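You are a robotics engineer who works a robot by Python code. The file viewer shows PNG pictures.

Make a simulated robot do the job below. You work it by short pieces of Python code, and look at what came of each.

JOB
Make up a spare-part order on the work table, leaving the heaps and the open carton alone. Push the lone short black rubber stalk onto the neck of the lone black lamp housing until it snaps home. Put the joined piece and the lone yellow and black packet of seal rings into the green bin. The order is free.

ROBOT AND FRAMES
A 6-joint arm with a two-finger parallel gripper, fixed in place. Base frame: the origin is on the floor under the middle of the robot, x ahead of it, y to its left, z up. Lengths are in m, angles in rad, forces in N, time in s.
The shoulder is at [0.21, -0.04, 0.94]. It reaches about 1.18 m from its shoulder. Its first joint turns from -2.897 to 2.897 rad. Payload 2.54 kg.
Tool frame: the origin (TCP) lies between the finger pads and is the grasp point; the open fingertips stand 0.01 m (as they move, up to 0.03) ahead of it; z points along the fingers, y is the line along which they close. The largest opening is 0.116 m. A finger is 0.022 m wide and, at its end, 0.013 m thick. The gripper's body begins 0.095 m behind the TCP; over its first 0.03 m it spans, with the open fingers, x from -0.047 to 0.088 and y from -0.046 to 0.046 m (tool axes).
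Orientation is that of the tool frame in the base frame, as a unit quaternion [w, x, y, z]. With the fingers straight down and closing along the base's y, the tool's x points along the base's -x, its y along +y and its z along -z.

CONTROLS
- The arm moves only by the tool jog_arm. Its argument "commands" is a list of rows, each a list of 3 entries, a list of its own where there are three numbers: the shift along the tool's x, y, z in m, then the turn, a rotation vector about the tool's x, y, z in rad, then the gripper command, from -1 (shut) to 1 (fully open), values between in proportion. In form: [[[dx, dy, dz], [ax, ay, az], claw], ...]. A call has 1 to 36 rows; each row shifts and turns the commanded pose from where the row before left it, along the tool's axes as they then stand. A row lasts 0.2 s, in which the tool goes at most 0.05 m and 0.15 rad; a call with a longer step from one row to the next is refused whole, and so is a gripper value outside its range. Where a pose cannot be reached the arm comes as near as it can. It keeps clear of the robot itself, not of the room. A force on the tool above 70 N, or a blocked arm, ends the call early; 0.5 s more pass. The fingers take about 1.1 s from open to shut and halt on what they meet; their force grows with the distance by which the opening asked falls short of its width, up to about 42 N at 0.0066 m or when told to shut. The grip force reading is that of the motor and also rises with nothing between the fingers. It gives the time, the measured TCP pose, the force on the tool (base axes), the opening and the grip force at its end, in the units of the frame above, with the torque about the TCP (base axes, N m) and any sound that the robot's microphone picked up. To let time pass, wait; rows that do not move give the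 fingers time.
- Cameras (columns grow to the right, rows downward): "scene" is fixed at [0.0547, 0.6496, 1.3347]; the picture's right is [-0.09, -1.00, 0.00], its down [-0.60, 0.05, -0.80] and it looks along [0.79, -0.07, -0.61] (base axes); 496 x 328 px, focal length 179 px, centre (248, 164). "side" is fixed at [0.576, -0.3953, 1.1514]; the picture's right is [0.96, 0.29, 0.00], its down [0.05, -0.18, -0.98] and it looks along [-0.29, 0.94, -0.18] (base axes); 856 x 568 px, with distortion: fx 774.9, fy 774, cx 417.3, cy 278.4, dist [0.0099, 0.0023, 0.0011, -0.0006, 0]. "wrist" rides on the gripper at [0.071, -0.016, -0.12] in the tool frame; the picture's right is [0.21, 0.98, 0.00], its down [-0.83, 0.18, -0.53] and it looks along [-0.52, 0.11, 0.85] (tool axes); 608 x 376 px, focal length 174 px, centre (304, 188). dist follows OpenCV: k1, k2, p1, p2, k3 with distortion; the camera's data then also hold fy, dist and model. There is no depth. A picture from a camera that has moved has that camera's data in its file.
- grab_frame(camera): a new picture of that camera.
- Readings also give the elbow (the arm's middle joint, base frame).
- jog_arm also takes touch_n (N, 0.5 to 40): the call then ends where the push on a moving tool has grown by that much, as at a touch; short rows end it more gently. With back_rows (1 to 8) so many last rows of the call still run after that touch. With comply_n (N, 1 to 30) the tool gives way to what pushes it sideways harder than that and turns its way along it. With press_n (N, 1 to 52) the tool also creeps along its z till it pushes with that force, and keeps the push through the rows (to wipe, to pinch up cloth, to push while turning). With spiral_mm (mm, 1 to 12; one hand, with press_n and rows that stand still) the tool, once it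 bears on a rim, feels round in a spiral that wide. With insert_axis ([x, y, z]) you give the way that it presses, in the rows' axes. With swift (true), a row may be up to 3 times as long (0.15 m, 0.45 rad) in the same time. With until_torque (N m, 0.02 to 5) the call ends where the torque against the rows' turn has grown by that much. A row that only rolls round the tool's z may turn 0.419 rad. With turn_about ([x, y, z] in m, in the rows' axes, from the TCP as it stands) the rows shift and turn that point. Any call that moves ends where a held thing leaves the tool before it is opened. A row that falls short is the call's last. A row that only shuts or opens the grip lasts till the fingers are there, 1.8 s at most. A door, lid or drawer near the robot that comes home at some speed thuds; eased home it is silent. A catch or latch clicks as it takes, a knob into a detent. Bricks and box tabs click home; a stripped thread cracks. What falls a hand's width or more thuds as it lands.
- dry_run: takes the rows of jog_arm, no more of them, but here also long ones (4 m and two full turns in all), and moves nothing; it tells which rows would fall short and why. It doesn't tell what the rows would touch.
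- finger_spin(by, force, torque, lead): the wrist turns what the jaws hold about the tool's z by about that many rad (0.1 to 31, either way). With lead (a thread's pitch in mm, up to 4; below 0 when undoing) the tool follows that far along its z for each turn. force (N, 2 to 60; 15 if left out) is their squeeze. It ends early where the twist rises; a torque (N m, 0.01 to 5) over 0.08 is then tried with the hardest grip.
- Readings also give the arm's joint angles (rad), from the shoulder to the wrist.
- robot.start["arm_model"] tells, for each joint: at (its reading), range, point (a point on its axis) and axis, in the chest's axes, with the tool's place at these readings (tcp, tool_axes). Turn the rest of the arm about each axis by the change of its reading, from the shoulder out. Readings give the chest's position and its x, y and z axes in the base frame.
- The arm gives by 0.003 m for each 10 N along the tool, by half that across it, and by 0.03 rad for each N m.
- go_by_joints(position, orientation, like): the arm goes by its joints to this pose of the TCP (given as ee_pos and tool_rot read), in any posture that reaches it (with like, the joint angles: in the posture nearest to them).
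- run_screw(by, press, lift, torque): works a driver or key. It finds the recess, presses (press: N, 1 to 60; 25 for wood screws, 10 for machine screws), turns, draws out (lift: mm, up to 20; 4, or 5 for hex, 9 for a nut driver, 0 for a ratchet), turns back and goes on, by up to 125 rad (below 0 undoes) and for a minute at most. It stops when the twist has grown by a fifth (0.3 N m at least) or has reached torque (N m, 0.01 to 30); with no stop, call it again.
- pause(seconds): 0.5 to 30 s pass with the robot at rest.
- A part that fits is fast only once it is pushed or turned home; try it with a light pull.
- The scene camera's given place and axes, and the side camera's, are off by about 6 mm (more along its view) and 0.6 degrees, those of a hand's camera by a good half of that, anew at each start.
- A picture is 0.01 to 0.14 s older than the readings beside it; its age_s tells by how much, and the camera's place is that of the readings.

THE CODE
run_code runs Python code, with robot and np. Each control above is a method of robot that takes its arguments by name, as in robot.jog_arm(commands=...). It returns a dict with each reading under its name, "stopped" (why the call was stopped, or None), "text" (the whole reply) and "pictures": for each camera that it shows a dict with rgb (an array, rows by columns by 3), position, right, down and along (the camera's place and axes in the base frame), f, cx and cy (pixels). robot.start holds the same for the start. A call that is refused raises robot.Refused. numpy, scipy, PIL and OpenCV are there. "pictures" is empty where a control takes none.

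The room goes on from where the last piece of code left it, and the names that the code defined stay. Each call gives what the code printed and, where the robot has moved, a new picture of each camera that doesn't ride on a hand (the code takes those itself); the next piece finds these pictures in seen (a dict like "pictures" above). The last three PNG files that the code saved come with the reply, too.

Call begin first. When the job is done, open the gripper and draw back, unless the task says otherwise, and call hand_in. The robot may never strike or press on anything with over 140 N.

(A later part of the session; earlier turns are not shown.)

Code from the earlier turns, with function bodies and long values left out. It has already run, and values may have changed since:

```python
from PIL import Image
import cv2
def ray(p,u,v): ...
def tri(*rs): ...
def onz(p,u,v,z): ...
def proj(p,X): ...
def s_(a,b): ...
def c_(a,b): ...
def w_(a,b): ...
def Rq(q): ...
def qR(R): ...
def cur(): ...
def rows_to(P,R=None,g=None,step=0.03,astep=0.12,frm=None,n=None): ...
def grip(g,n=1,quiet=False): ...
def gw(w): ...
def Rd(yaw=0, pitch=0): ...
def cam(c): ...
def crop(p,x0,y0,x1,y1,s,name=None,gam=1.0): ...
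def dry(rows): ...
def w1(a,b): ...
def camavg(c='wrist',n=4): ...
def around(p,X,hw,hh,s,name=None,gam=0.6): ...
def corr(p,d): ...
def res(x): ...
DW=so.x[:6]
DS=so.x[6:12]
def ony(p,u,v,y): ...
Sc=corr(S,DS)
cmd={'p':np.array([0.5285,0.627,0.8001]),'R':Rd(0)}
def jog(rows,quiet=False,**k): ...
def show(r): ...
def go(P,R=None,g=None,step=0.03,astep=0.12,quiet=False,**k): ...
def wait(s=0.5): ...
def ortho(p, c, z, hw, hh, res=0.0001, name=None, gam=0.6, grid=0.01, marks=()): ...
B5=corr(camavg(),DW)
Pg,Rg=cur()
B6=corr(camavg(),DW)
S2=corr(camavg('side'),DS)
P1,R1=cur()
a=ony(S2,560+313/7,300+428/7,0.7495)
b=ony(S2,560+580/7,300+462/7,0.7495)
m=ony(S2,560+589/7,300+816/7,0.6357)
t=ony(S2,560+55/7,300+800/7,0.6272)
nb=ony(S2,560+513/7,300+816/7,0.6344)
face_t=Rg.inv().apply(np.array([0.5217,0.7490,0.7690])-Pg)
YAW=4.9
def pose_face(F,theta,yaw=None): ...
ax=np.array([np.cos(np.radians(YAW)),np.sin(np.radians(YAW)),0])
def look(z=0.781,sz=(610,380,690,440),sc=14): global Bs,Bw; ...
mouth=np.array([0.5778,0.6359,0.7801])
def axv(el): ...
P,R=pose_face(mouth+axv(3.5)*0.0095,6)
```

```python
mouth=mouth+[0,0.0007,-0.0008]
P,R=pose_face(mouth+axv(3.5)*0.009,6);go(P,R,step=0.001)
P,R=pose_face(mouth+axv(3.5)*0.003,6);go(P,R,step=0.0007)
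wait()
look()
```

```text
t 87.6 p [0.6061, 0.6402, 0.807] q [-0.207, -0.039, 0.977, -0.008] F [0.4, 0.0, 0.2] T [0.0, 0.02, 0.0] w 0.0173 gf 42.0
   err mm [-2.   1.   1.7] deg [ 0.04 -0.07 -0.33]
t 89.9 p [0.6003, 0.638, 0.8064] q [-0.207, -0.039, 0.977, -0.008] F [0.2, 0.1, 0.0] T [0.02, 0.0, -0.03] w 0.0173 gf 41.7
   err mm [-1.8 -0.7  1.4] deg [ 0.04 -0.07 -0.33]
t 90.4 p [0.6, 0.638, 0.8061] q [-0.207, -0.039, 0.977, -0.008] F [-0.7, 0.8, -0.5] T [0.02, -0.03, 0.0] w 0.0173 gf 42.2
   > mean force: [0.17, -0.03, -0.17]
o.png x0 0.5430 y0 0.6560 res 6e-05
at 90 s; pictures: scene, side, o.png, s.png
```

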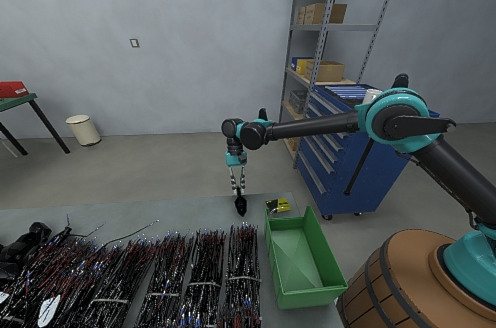

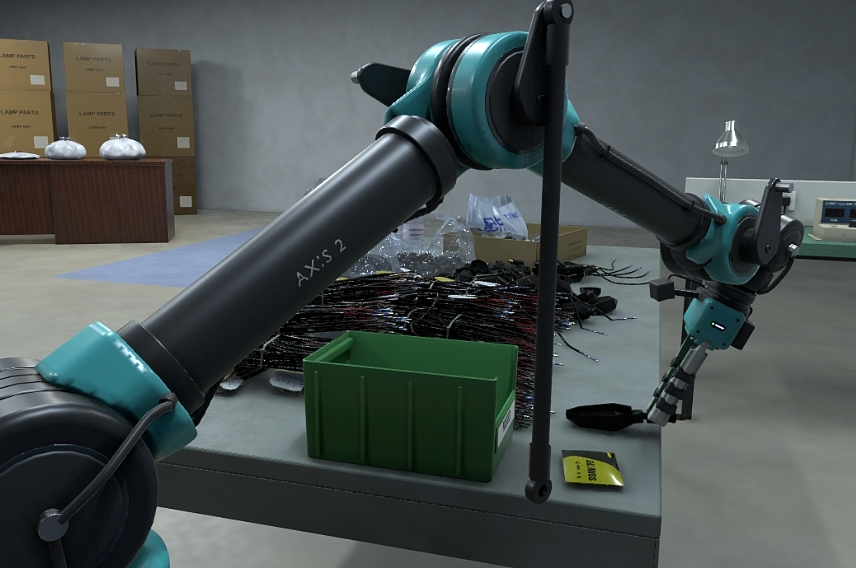

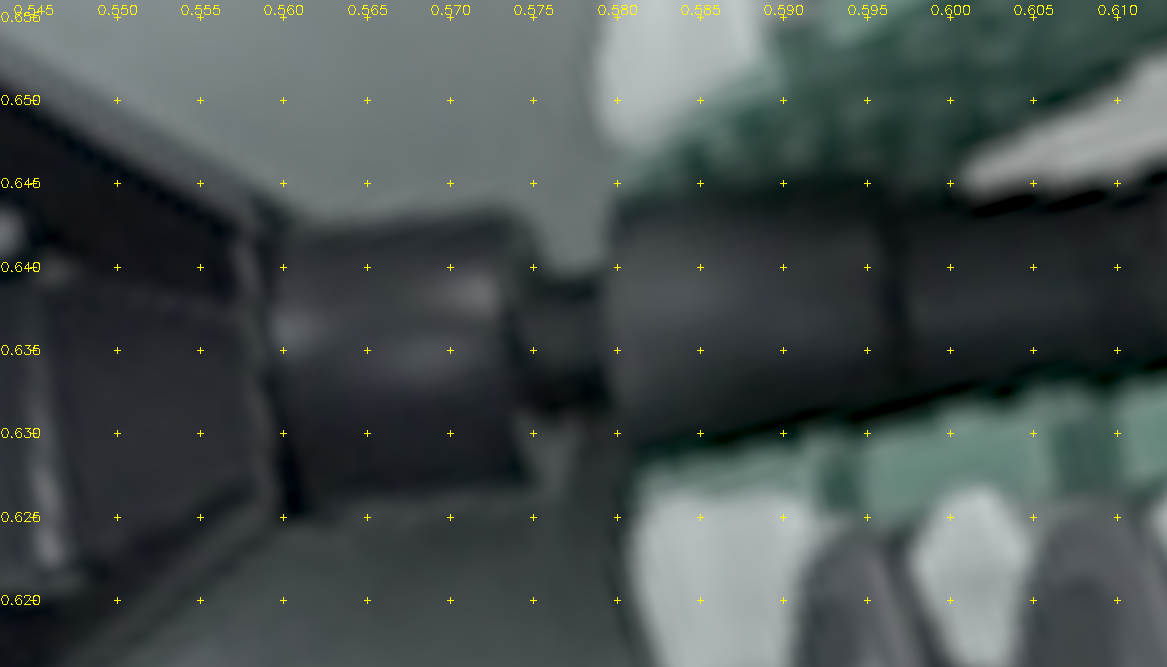

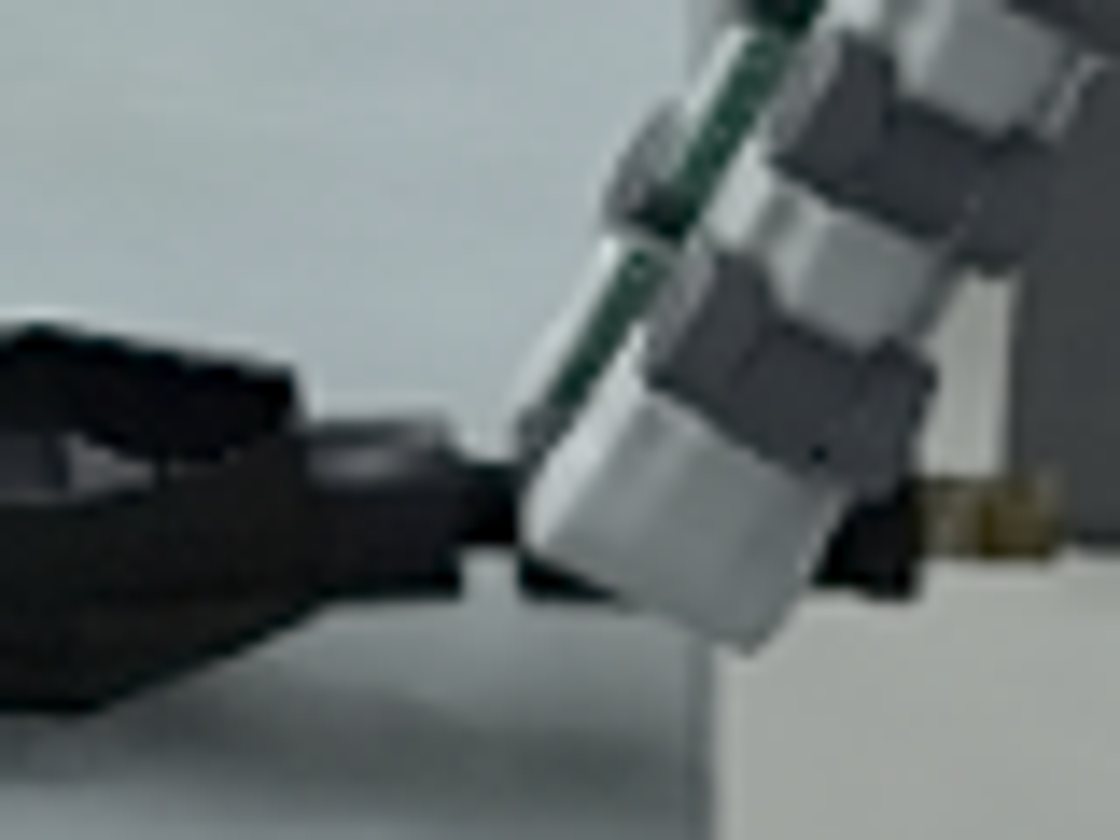

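```python
Fc=mouth+axv(3.5)*0.003
P,R=pose_face(Fc-ax*0.002+[0,0,0.004],8);go(P,R,step=0.0006)
wait()
look()
```

```text
t 92.5 p [0.5975, 0.6381, 0.8105] q [-0.191, -0.039, 0.981, -0.007] F [0.7, -0.7, -1.1] T [-0.01, 0.0, 0.03] w 0.0173 gf 41.3
   err mm [-1.8 -0.3  0.8] deg [ 0.06  0.04 -0.36]
t 93.0 p [0.5976, 0.6381, 0.8105] q [-0.191, -0.039, 0.981, -0.007] F [0.3, 0.3, -0.5] T [-0.01, -0.01, 0.0] w 0.0173 gf 41.8
   > mean force: [0.03, -0.41, -0.04]
o.png x0 0.5430 y0 0.6560 res 6e-05
at 93 s; pictures: scene, side, o.png, s.png
```

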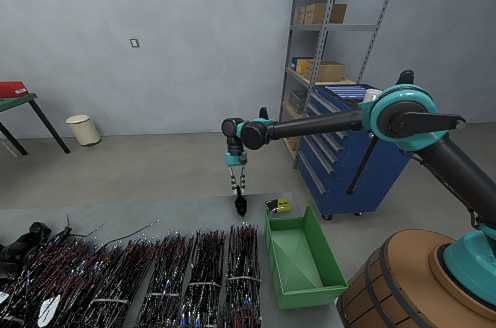

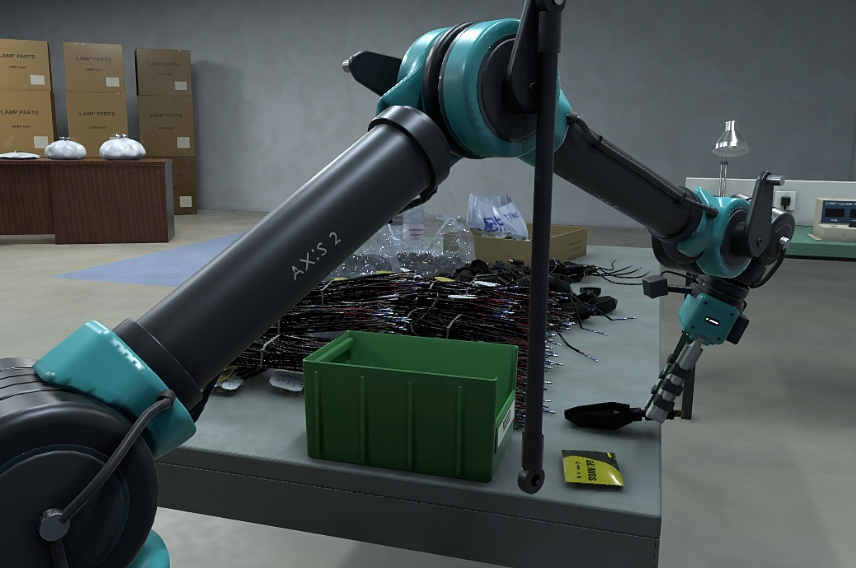

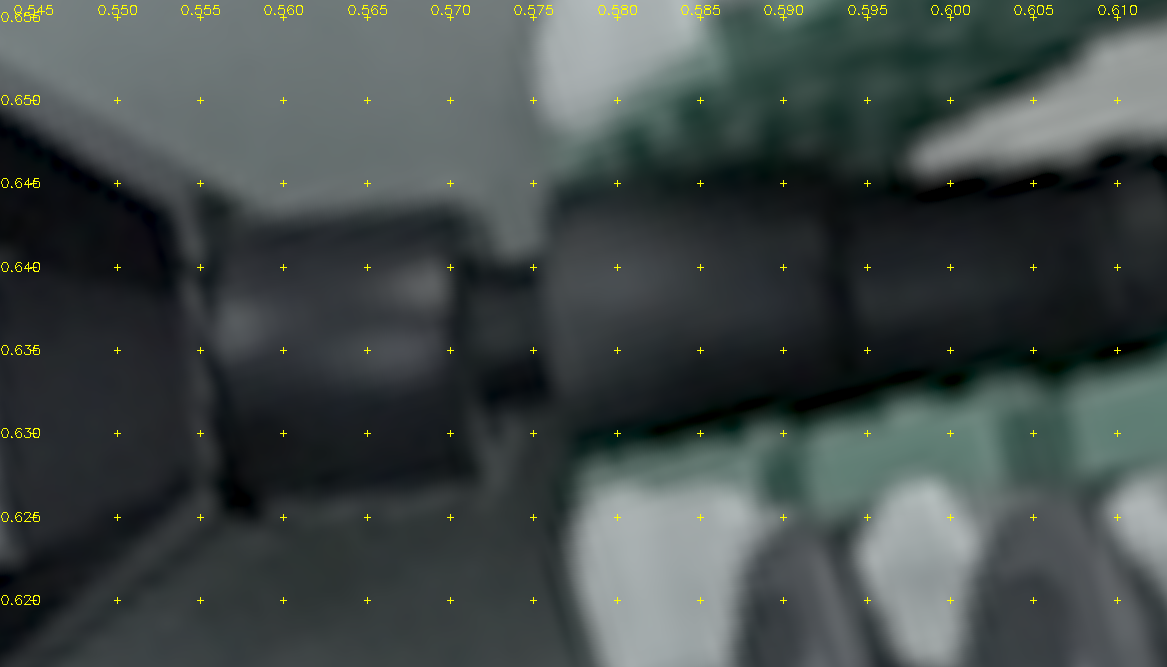

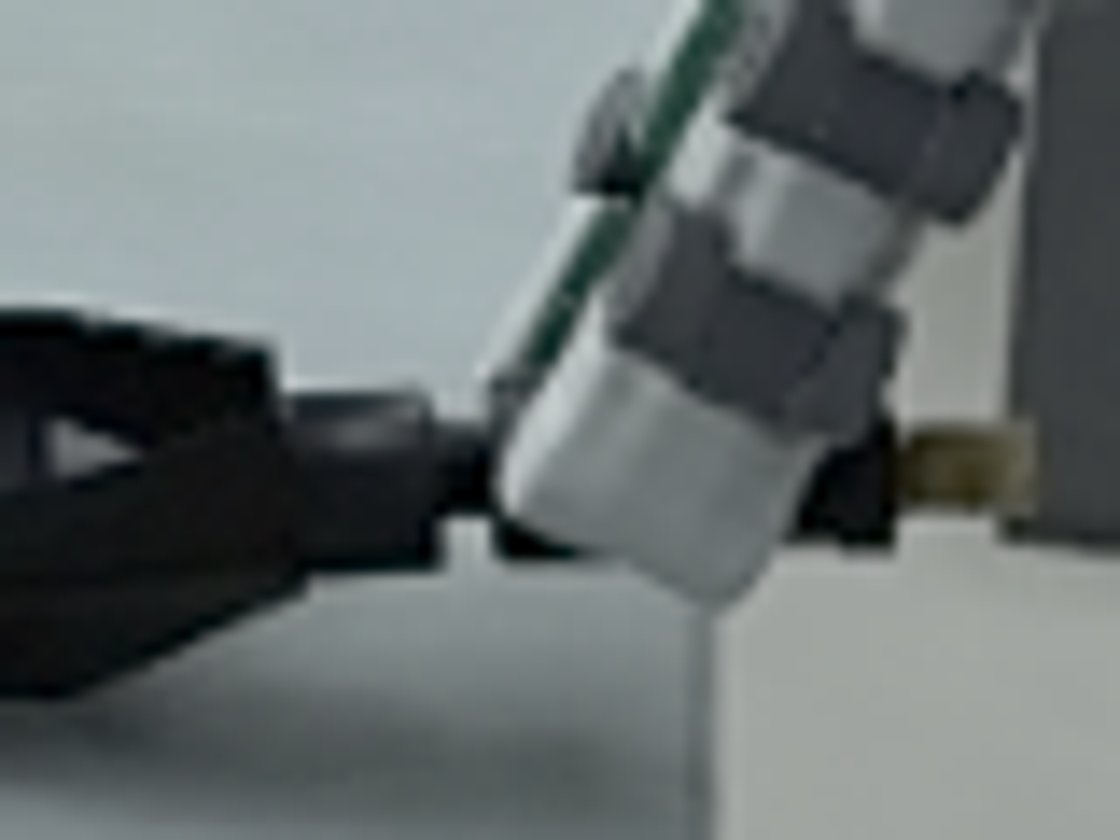

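```python
Fc=cmd['p']+cmd['R'].apply(face_t)
def rel(al):
    a=np.radians(al)
    if al<=32: h,v=0.088*np.cos(a)-0.021*np.sin(a),0.088*np.sin(a)+0.021*np.cos(a)
    else: h,v=-0.0208+0.1056*np.cos(a)-0.010*np.sin(a),0.1056*np.sin(a)+0.010*np.cos(a)
    return ax*h+np.array([0,0,v])
lev={'al':2.0,'piv':Fc-rel(2.0)};print(lev)
def lever(al1,slide,dal=1.0,**k):
    n=int(np.ceil(abs(al1-lev['al'])/dal));rows=[];frm=(cmd['p'],cmd['R'])
    for i in range(1,n+1):
        al=lev['al']+(al1-lev['al'])*i/n
        P,R=pose_face(lev['piv']-ax*slide*i/n+rel(al),6+al)
        rows+=rows_to(P,R,frm=frm,n=1);frm=(P,R)
    r=jog(rows,**k)
    if not r['stopped']: lev['al']=al1;lev['piv']=lev['piv']-ax*slide
    return r
def look2():
    global Bw,Bs
    Bw=corr(camavg(),DW);Bs=corr(camavg('side',6),DS)
    F=cur()[0]+cur()[1].apply(face_t)
    a=around(Bw,F,45,45,9,None,0.55)
    b=around(Bs,F+[-0.02,0,-0.02],55,45,9,None,0.6)
    M=Image.new('RGB',(810+990,810));M.paste(a,(0,0));M.paste(b,(810,0));M.save('l.png')
lever(12,0.002)
wait();look2()
```

```text
{'al': 2.0, 'piv': array([0.4919, 0.6292, 0.7594])}
t 95.5 p [0.5861, 0.638, 0.8278] q [-0.106, -0.04, 0.994, -0.005] F [-0.5, 0.4, -0.7] T [0.0, -0.04, 0.03] w 0.0173 gf 41.9
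   err mm [-0.8  0.6  0.1] deg [-0.1   0.17 -0.28]
t 96.0 p [0.5864, 0.638, 0.8281] q [-0.106, -0.04, 0.994, -0.005] F [-0.3, -0.1, 0.1] T [-0.05, 0.03, 0.04] w 0.0173 gf 41.4
   > mean force: [0.32, -0.1, -0.32]
None origin 266 111 scale 9
None origin 568 370 scale 9
at 96 s; pictures: scene, side, l.png
```

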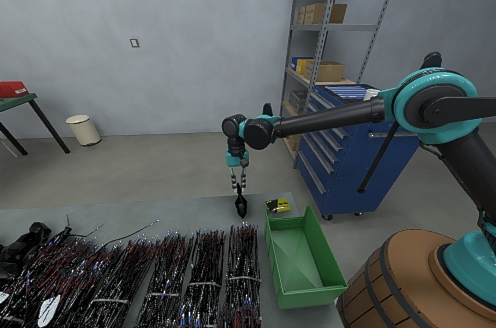

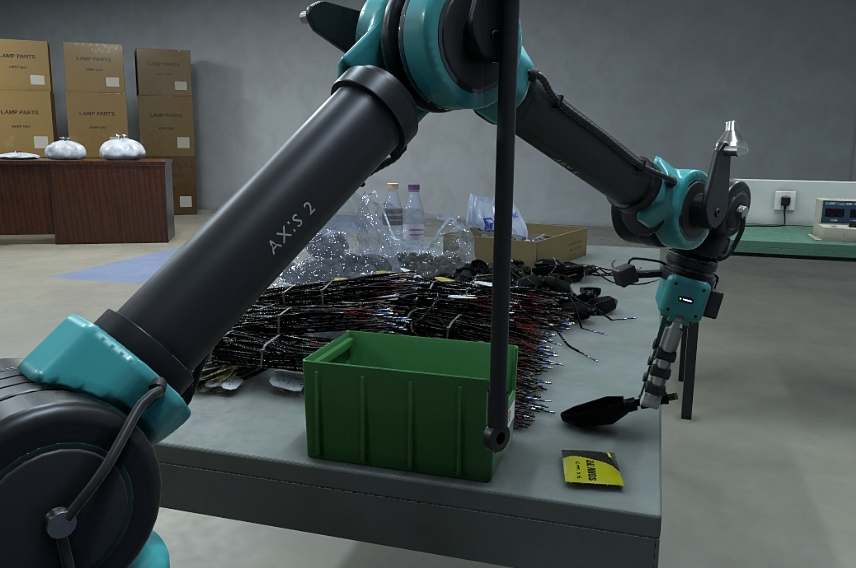

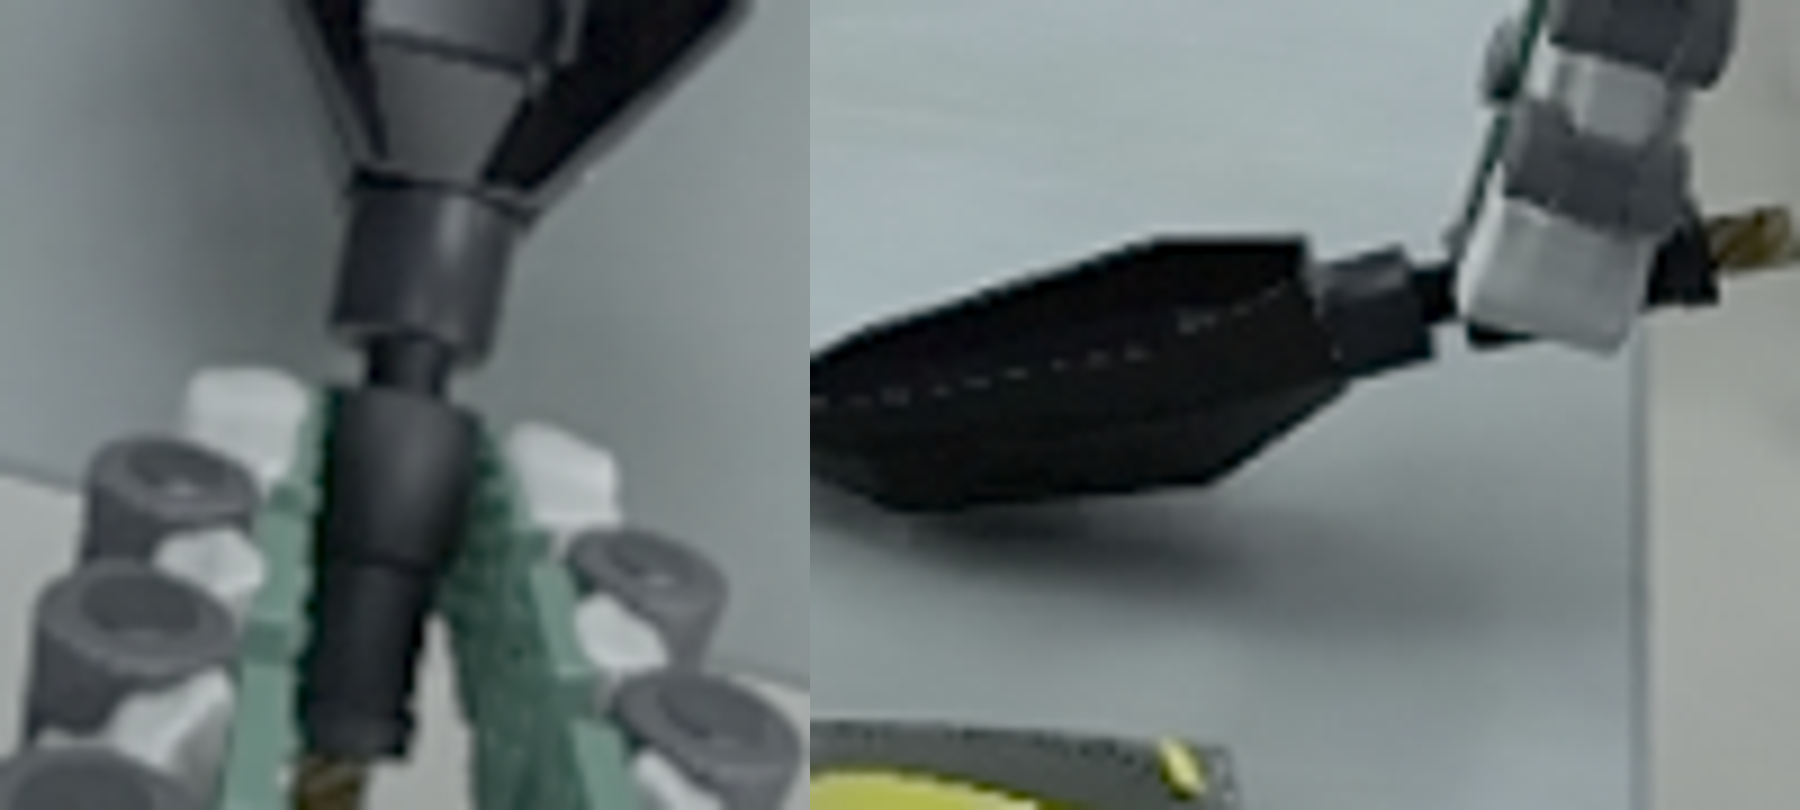

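```python
def look2():
    global Bw,Bs
    Bw=corr(camavg(),DW);Bs=corr(camavg('side',6),DS)
    F=cur()[0]+cur()[1].apply(face_t)
    a=around(Bw,F,45,45,9,None,0.55)
    b=crop(Bs,545,320,685,435,7,None,0.6)
    M=Image.new('RGB',(810+980,810));M.paste(a,(0,0));M.paste(b,(810,0));M.save('l.png')
lever(28,0.003)
wait();look2()
```

```text
t 99.6 p [0.5597, 0.6356, 0.8536] q [0.034, -0.041, 0.999, 0.002] F [0.2, -0.1, -0.4] T [0.0, -0.07, 0.0] w 0.0173 gf 41.5
   err mm [-1.7  0.4  1.7] deg [ 0.06  0.1  -0.2 ]
t 100.1 p [0.5597, 0.6355, 0.8537] q [0.035, -0.041, 0.999, 0.002] F [-0.6, 0.8, 0.1] T [0.0, -0.01, 0.0] w 0.0173 gf 42.2
   > mean force: [-0.33, -0.23, 0.2]
None origin 267 110 scale 9
at 100 s; pictures: scene, side, l.png
```

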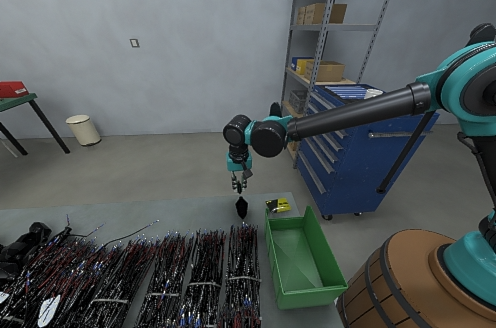

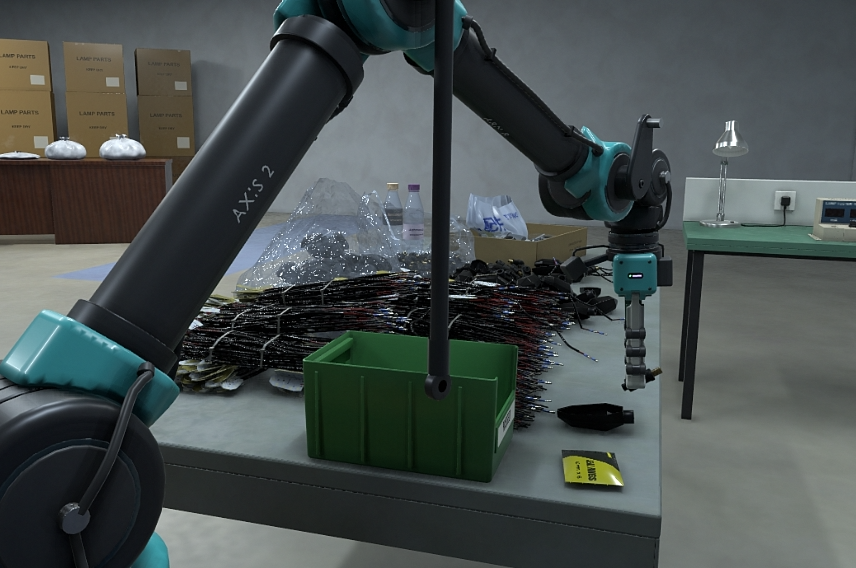

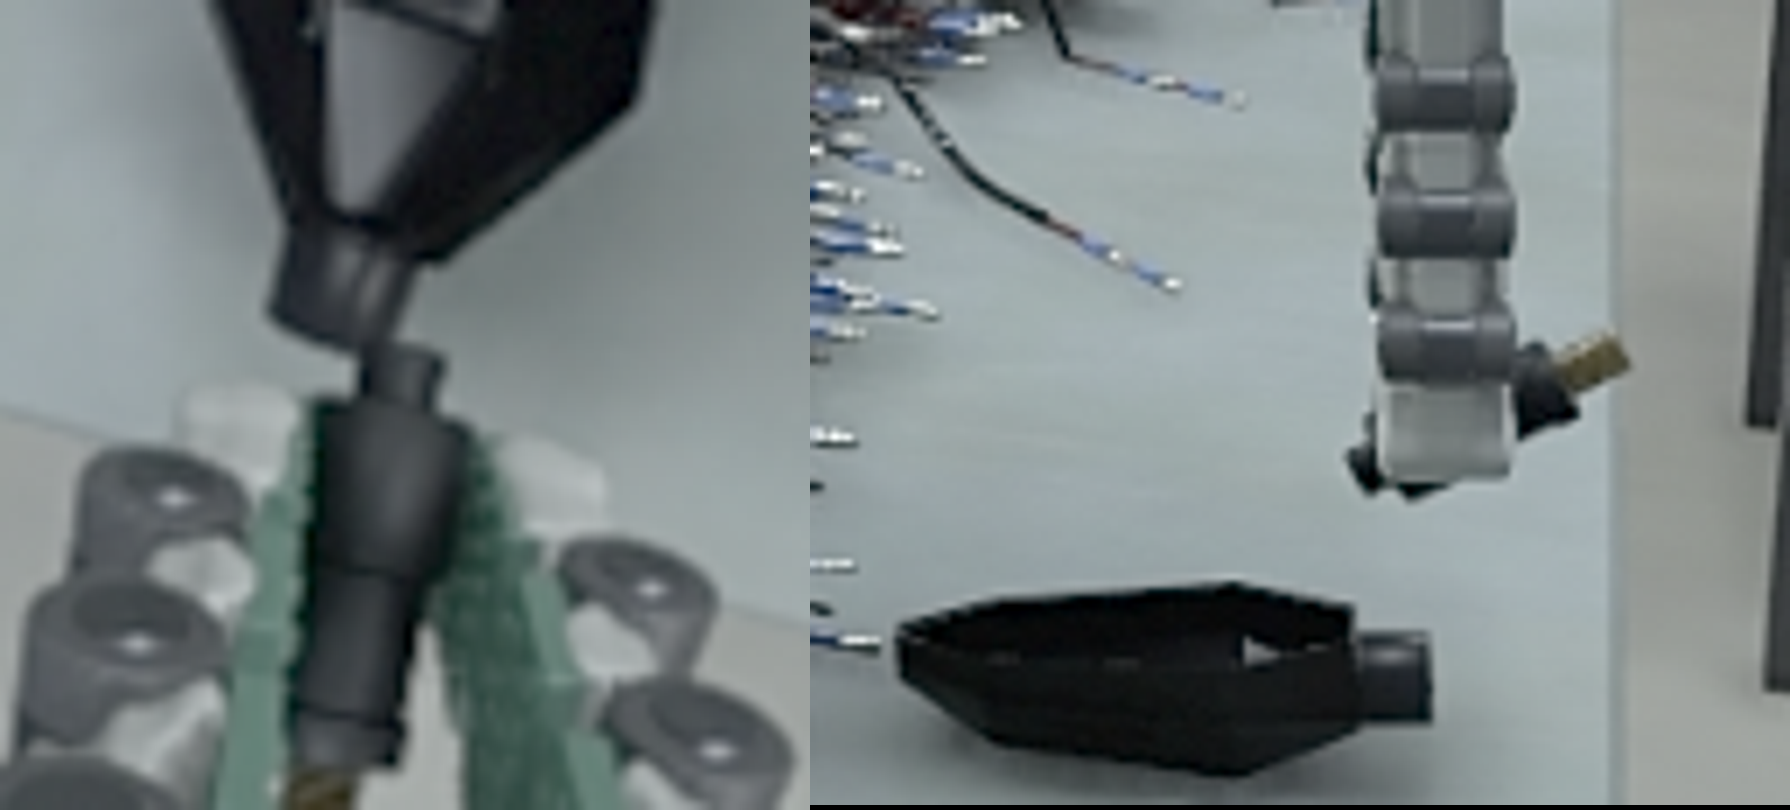

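```python
def gray(p): return cv2.cvtColor(p['rgb'].astype(np.float32),cv2.COLOR_RGB2GRAY)
ref=camavg('side',4);g0=gray(ref)
x0,y0,x1,y1=615,256,655,294
tpl=g0[y0:y1,x0:x1].copy()
def track(p):
    g=gray(p);m=cv2.matchTemplate(g[y0-25:y1+25,x0-25:x1+25],tpl,cv2.TM_CCOEFF_NORMED);_,_,_,l=cv2.minMaxLoc(m)
    Wm=np.array([[1,0,x0-25+l[0]],[0,1,y0-25+l[1]]],np.float32)
    _,Wm=cv2.findTransformECC(tpl,g,Wm,cv2.MOTION_TRANSLATION,(3,50,1e-5),None,3)
    return Wm[:,2]-[x0,y0]
p0=cmd['p'].copy();X0_=p0+[0,-0.04,0.115]
seq=[(0,0)]*3+[(-0.001*i,0) for i in range(1,6)]+[(-0.005,0.001*i) for i in range(1,6)]+[(-0.005+0.001*i,0.005) for i in range(1,6)]+[(0,0.005-0.001*i) for i in range(1,6)]
for dx,dz in seq:
    go(p0+[dx,0,dz],None,quiet=True)
    t=track(camavg('side',2));e=proj(Sc,X0_+[dx,0,dz])-proj(Sc,X0_)
    print(dx,dz,'true err mm (x,z)',np.round((t-e)*[1.2,-1.3],2),'read err',np.round((cur()[0]-cmd['p'])*1000,1))
Bw=corr(camavg(),DW)
ortho(Bw,[0.52,0.63],0.781,0.08,0.04,name='o1.png')
```

```text
0 0 true err mm (x,z) [0.08 0.04] read err [-1.7  0.3  1.8]
0 0 true err mm (x,z) [0.1  0.04] read err [-1.7  0.3  1.8]
0 0 true err mm (x,z) [0.08 0.02] read err [-1.7  0.3  1.8]
-0.001 0 true err mm (x,z) [ 1.18 -0.03] read err [-0.7  0.3  1.8]
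-0.002 0 true err mm (x,z) [0.9  0.02] read err [-1.3 -1.2  0.9]
-0.003 0 true err mm (x,z) [ 1.16 -0.65] read err [-0.  -0.7  0.5]
-0.004 0 true err mm (x,z) [ 0.47 -0.44] read err [-1.6 -1.8  2.1]
-0.005 0 true err mm (x,z) [ 1.24 -0.22] read err [-1.  -2.   2.3]
-0.005 0.001 true err mm (x,z) [ 0.75 -0.79] read err [-0.2  0.5  0.9]
-0.005 0.002 true err mm (x,z) [ 0.45 -0.56] read err [-0.7 -0.5  0.7]
-0.005 0.003 true err mm (x,z) [ 0.85 -0.64] read err [-1.2 -0.7  1.6]
-0.005 0.004 true err mm (x,z) [ 0.75 -1.4 ] read err [-1.2 -0.8  0.5]
-0.005 0.005 true err mm (x,z) [ 0.85 -0.35] read err [-0.2  0.5  1.7]
-0.004 0.005 true err mm (x,z) [ 0.27 -0.23] read err [-0.7  0.4  1.8]
-0.003 0.005 true err mm (x,z) [0.02 0.11] read err [-1.3  0.1  1.3]
-0.002 0.005 true err mm (x,z) [ 0.32 -0.72] read err [-0.9 -0.4  1. ]
-0.001 0.005 true err mm (x,z) [ 0.25 -0.44] read err [-1.1 -0.7  1.4]
0.0 0.005 true err mm (x,z) [0.23 0.  ] read err [-0.6  2.   1.4]
0 0.004 true err mm (x,z) [ 0.6  -0.22] read err [-1.6 -0.4  0.2]
0 0.003 true err mm (x,z) [ 0.75 -0.16] read err [-0.7  0.5  1. ]
0 0.002 true err mm (x,z) [ 1.01 -0.22] read err [-0.4  0.8  1.2]
0 0.001 true err mm (x,z) [1.09 0.08] read err [-0.6 -1.1  1.3]
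0 0.0 true err mm (x,z) [0.68 0.46] read err [-0.6 -0.3  0.6]
o1.png x0 0.4400 y0 0.6700 res 0.0001
at 111 s; pictures: scene, side, o1.png
```

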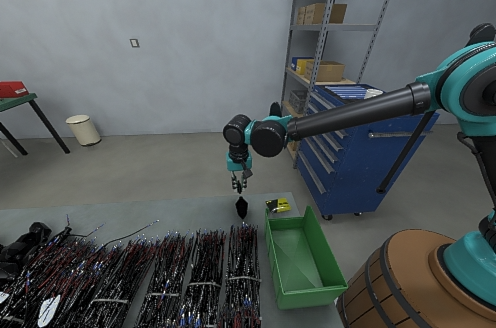

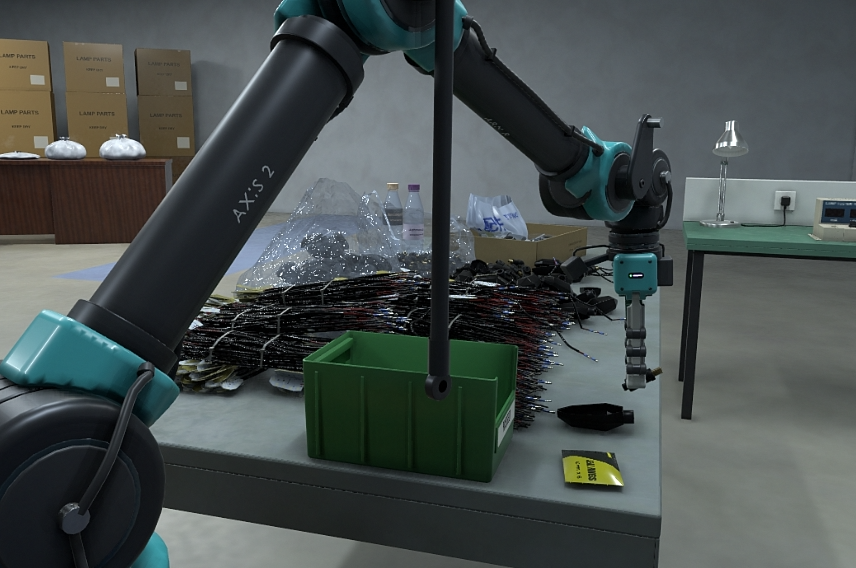

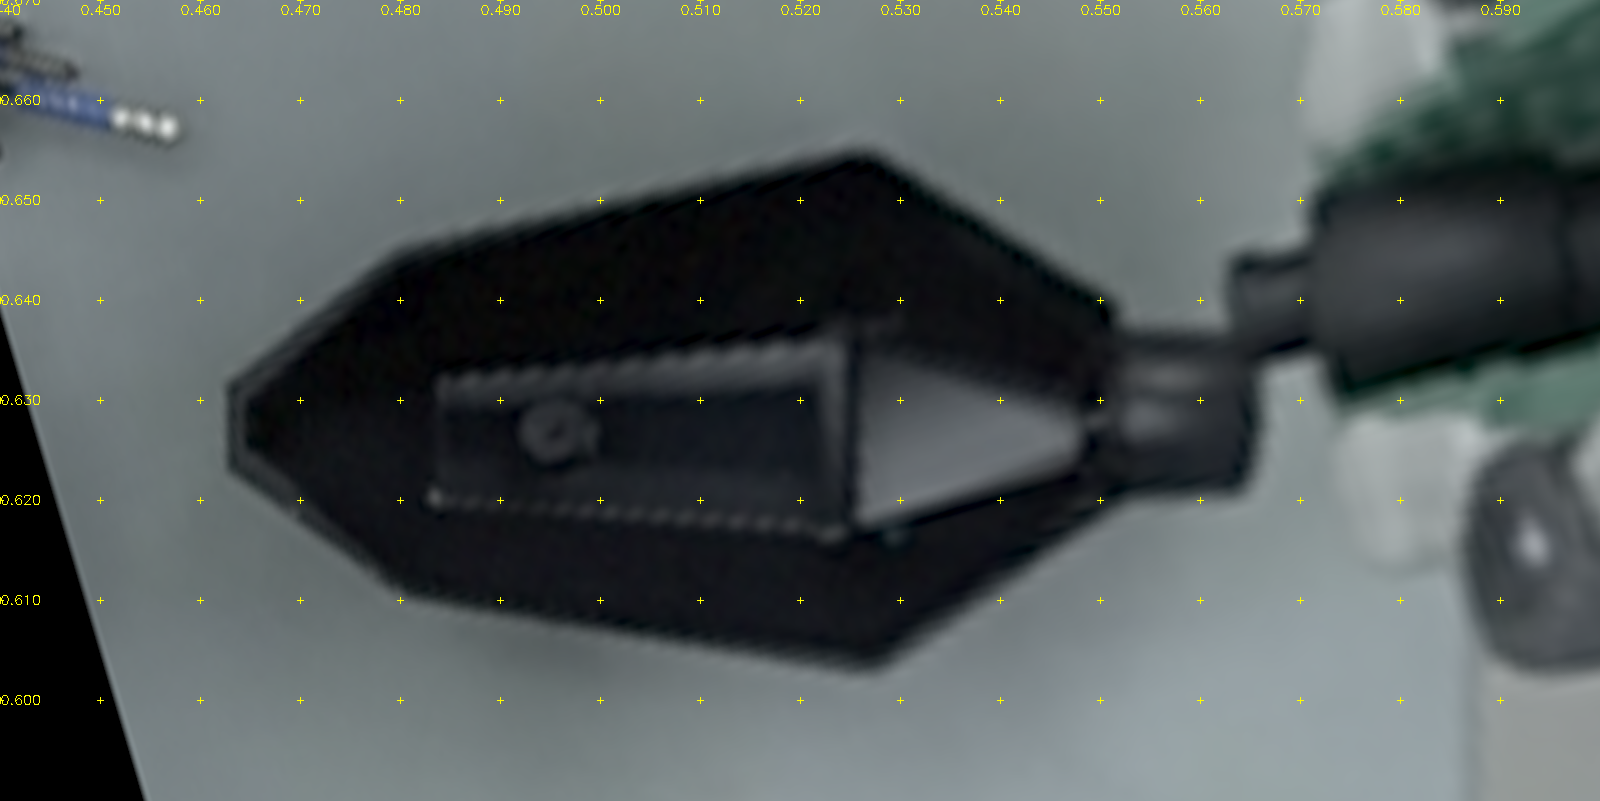

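```python
go([0.56,0.70,0.855],Rd(0,30),step=0.015,astep=0.08,quiet=True)
go([0.546,0.7488,0.81],Rd(0,30),step=0.015,quiet=True)
go([0.546,0.7488,0.796],Rd(0,30),step=0.004)
r=go([0.546,0.7488,0.7895],Rd(0,30),step=0.001,touch_n=3)
wait()
grip(gw(0.021));grip(gw(0.03))
go(cmd['p']+[0,0,0.05],Rd(0,30),step=0.01)
go([0.5655,0.629,0.84],Rd(0.8),g=gw(0.035),step=0.015,astep=0.08)
go([0.5655,0.629,0.80],Rd(0.8),step=0.005,touch_n=4)
wait()
Bw=corr(camavg(),DW)
ortho(Bw,[0.55,0.63],0.781,0.05,0.04,name='o1.png')
Bs=corr(camavg('side'),DS);crop(Bs,545,340,685,440,8,'s.png',0.6)
```

```text
t 115.2 p [0.5455, 0.7481, 0.797] q [-0.259, 0.002, 0.966, 0.003] F [0.4, 0.1, -0.5] T [0.0, -0.03, 0.01] w 0.0173 gf 41.9
   err mm [-0.5 -0.7  1. ] deg [ 0.27  0.02 -0.31]
t 116.9 p [0.5458, 0.7484, 0.7909] q [-0.259, 0.002, 0.966, 0.003] F [-0.7, 0.0, 0.8] T [0.01, 0.04, -0.03] w 0.0173 gf 41.7
   err mm [-0.2 -0.4  1.4] deg [ 0.27  0.02 -0.31]
t 117.4 p [0.5459, 0.7484, 0.7909] q [-0.259, 0.002, 0.966, 0.003] F [-0.6, 0.3, 1.4] T [0.0, 0.02, 0.0] w 0.0173 gf 42.0
   > mean force: [-0.36, 0.25, 0.7]
t 118.3 p [0.5455, 0.7483, 0.791] q [-0.259, 0.003, 0.966, 0.002] F [-0.9, 0.1, 0.3] T [-0.03, 0.01, -0.01] w 0.0214 gf 0.0
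   > mean force: [0.14, 0.04, 0.33]
   err mm [-0.5 -0.5  1.5] deg [ 0.13  0.02 -0.39]
t 119.1 p [0.5461, 0.7486, 0.7911] q [-0.26, 0.002, 0.966, 0.001] F [0.6, -0.7, 3.1] T [-0.01, 0.0, 0.0] w 0.0299 gf 0.1
   > mean force: [-0.25, -0.02, 1.88]
   err mm [ 0.1 -0.2  1.6] deg [ 0.05  0.13 -0.25]
t 120.8 p [0.5465, 0.7485, 0.8405] q [-0.26, 0.002, 0.966, 0.001] F [0.1, 0.2, -0.7] T [0.0, 0.02, -0.01] w 0.0299 gf 0.0
   err mm [ 0.5 -0.3  1. ] deg [ 0.05  0.13 -0.25]
t 122.9 p [0.565, 0.6291, 0.8413] q [-0.002, -0.002, 1.0, 0.001] F [0.7, 0.9, 0.1] T [0.02, 0.01, -0.01] w 0.0352 gf 0.0
   err mm [-0.5  0.1  1.3] deg [ 0.11  0.23 -0.57]
t 125.0 p [0.5652, 0.6284, 0.8009] q [-0.001, -0.003, 1.0, 0.001] F [0.8, -0.3, -0.8] T [-0.04, 0.0, 0.0] w 0.0352 gf 0.0
   err mm [-0.3 -0.6  0.9] deg [ 0.11  0.12 -0.46]
t 125.5 p [0.5653, 0.6284, 0.801] q [-0.001, -0.003, 1.0, 0.001] F [0.4, -0.4, 0.7] T [0.02, 0.01, 0.02] w 0.0352 gf 0.0
   > mean force: [-0.15, -0.28, -0.2]
o1.png x0 0.5000 y0 0.6700 res 0.0001
at 126 s; pictures: scene, side, o1.png, s.png
```

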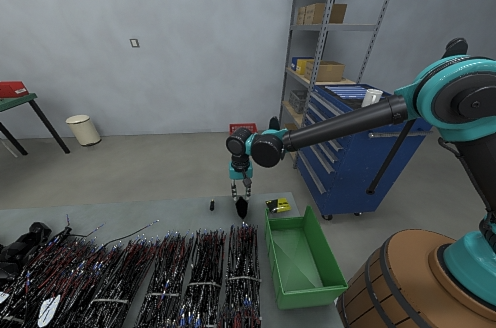

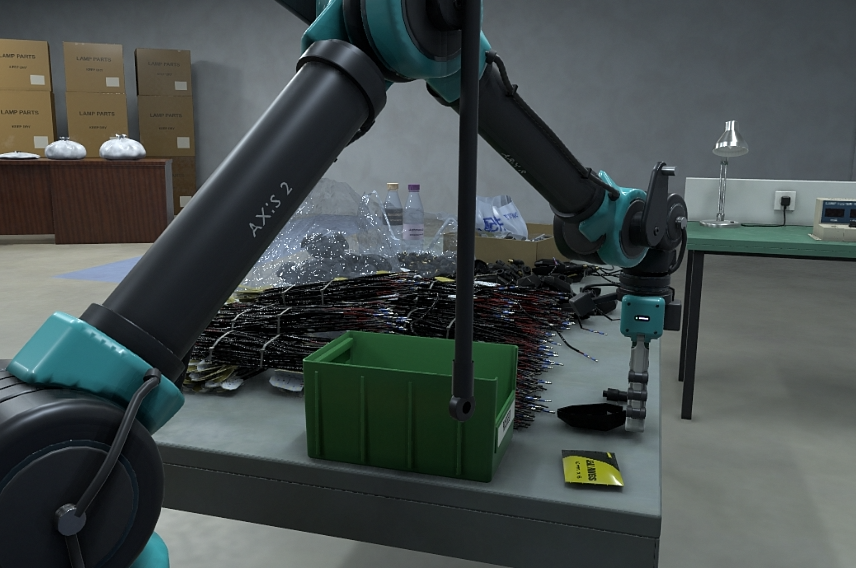

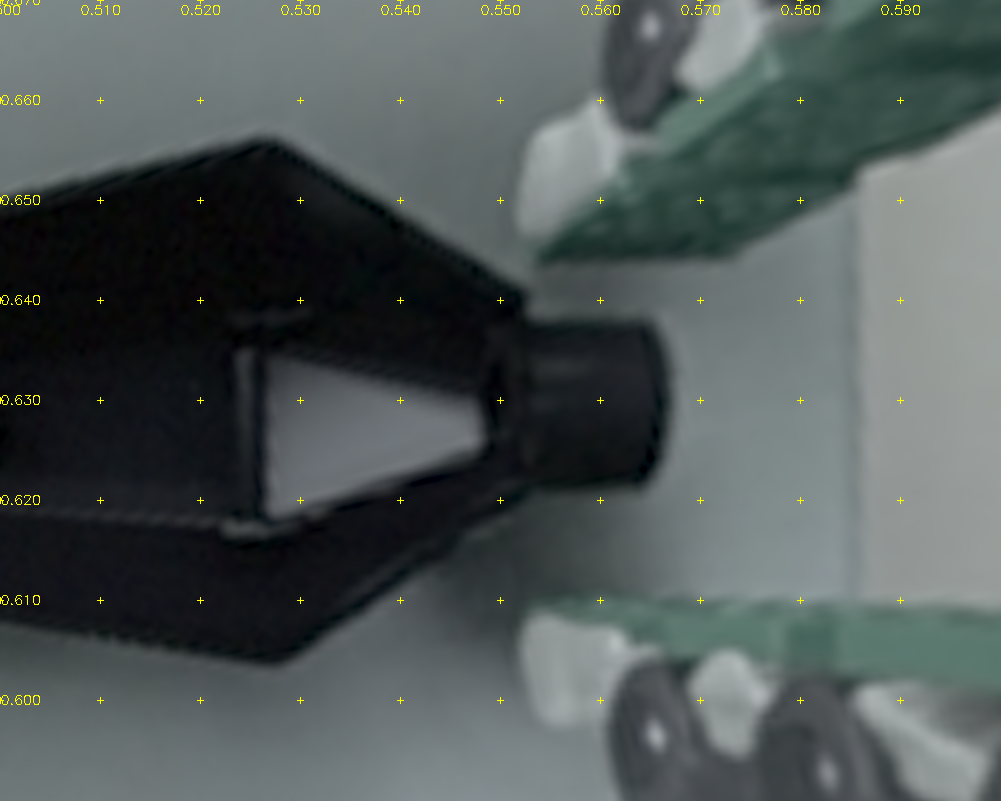

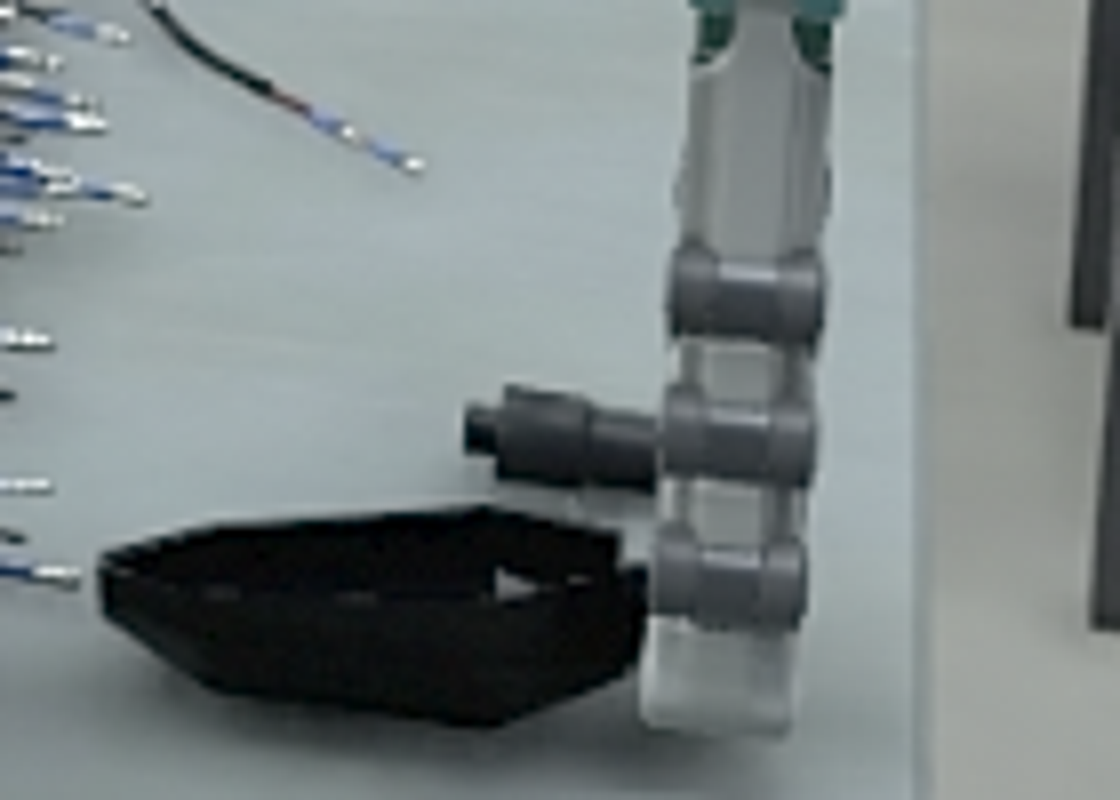

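```python
go([0.565,0.630,0.799],Rd(0.8),quiet=True)
grip(gw(0.022));grip(gw(0.016));grip(-1)
go([0.565,0.630,0.803],Rd(0.8),step=0.002)
go([0.596,0.635,0.803],Rd(3),step=0.005)
wait(1)
Bs=corr(camavg('side'),DS);crop(Bs,545,340,685,440,8,'s0.png',0.6)
go([0.596,0.635,0.7988],Rd(3),step=0.001)
wait()
grip(gw(0.021));grip(gw(0.035))
go([0.596,0.635,0.84],Rd(3),step=0.01)
go([0.62,0.63,0.82],Rd(0,30),g=gw(0.06),step=0.015,astep=0.08)
wait()
Bw=corr(camavg(),DW)
ortho(Bw,[0.55,0.633],0.781,0.07,0.04,name='o1.png')
Bs=corr(camavg('side'),DS);crop(Bs,545,340,685,440,8,'s.png',0.6)
```

```text
t 127.0 p [0.5641, 0.6306, 0.8001] q [-0.001, -0.003, 1.0, 0.0] F [0.0, 0.5, 0.2] T [0.01, 0.02, 0.0] w 0.0219 gf 0.0
   > mean force: [0.22, -0.01, 0.1]
   err mm [-0.9  0.6  1.1] deg [-0.    0.11 -0.46]
t 127.8 p [0.5641, 0.6314, 0.8006] q [-0.002, -0.003, 1.0, -0.001] F [0.8, -0.9, 0.4] T [0.0, -0.02, 0.04] w 0.0181 gf 7.8
   > mean force: [0.05, 0.01, 0.03]
   err mm [-0.9  1.4  1.6] deg [-0.12  0.23 -0.46]
t 128.5 p [0.564, 0.6311, 0.8002] q [-0.003, -0.003, 1.0, -0.001] F [1.0, 0.0, 1.4] T [0.03, 0.02, 0.0] w 0.0181 gf 42.1
   > mean force: [0.02, -0.02, 0.23]
   err mm [-1.   1.1  1.2] deg [-0.12  0.34 -0.46]
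t 129.5 p [0.5659, 0.6305, 0.8037] q [-0.002, -0.003, 1.0, -0.001] F [-0.1, -0.1, -0.9] T [0.01, 0.02, 0.03] w 0.0181 gf 42.0
   err mm [0.9 0.5 0.7] deg [-0.12  0.23 -0.46]
t 131.3 p [0.5948, 0.634, 0.8036] q [-0.002, -0.024, 1.0, 0.0] F [-0.4, 0.1, 0.2] T [0.0, -0.04, -0.02] w 0.0181 gf 42.6
   err mm [-1.2 -1.   0.6] deg [-0.01  0.23 -0.25]
t 132.3 p [0.5948, 0.6339, 0.8036] q [-0.001, -0.024, 1.0, 0.0] F [-0.2, 0.4, -0.9] T [-0.03, -0.02, -0.01] w 0.0181 gf 42.0
   > mean force: [-0.01, -0.03, -0.15]
t 133.5 p [0.5962, 0.635, 0.7996] q [-0.002, -0.024, 1.0, 0.0] F [-0.2, -0.4, -0.1] T [0.03, -0.03, 0.02] w 0.0181 gf 42.2
   err mm [ 0.2 -0.   0.8] deg [-0.01  0.23 -0.25]
t 134.0 p [0.5963, 0.6349, 0.7996] q [-0.001, -0.024, 1.0, 0.0] F [-1.0, -0.5, 0.1] T [0.02, 0.0, -0.02] w 0.0181 gf 41.7
   > mean force: [-0.02, -0.13, -0.23]
t 134.8 p [0.5958, 0.6348, 0.7998] q [-0.002, -0.024, 1.0, -0.001] F [-0.1, 0.0, 0.4] T [0.03, 0.01, 0.05] w 0.0214 gf 0.0
   > mean force: [0.02, -0.31, 0.29]
   err mm [-0.2 -0.2  1. ] deg [-0.12  0.23 -0.25]
t 135.8 p [0.5948, 0.6343, 0.7999] q [-0.002, -0.023, 1.0, -0.002] F [0.1, 0.2, 0.2] T [-0.02, 0.01, -0.01] w 0.0352 gf 0.1
   > mean force: [-0.2, -0.04, -0.15]
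   err mm [-1.2 -0.7  1.1] deg [-0.24  0.22 -0.36]
t 137.3 p [0.5965, 0.6352, 0.8402] q [-0.002, -0.023, 1.0, -0.002] F [0.5, -0.7, -0.1] T [-0.02, 0.03, 0.01] w 0.0352 gf 0.0
   err mm [0.5 0.2 0.2] deg [-0.24  0.22 -0.36]
t 139.1 p [0.6191, 0.6297, 0.8211] q [-0.259, 0.004, 0.966, 0.003] F [0.3, 0.5, -0.6] T [0.02, 0.02, 0.01] w 0.0602 gf 0.2
   err mm [-0.9 -0.3  1.1] deg [ 0.21  0.02 -0.53]
t 139.6 p [0.6193, 0.6296, 0.8209] q [-0.259, 0.004, 0.966, 0.003] F [-0.7, 0.0, -0.4] T [-0.01, 0.06, 0.02] w 0.0601 gf 0.0
   > mean force: [-0.04, -0.09, -0.17]
o1.png x0 0.4800 y0 0.6730 res 0.0001
at 140 s; pictures: scene, side, s0.png, o1.png, s.png
```

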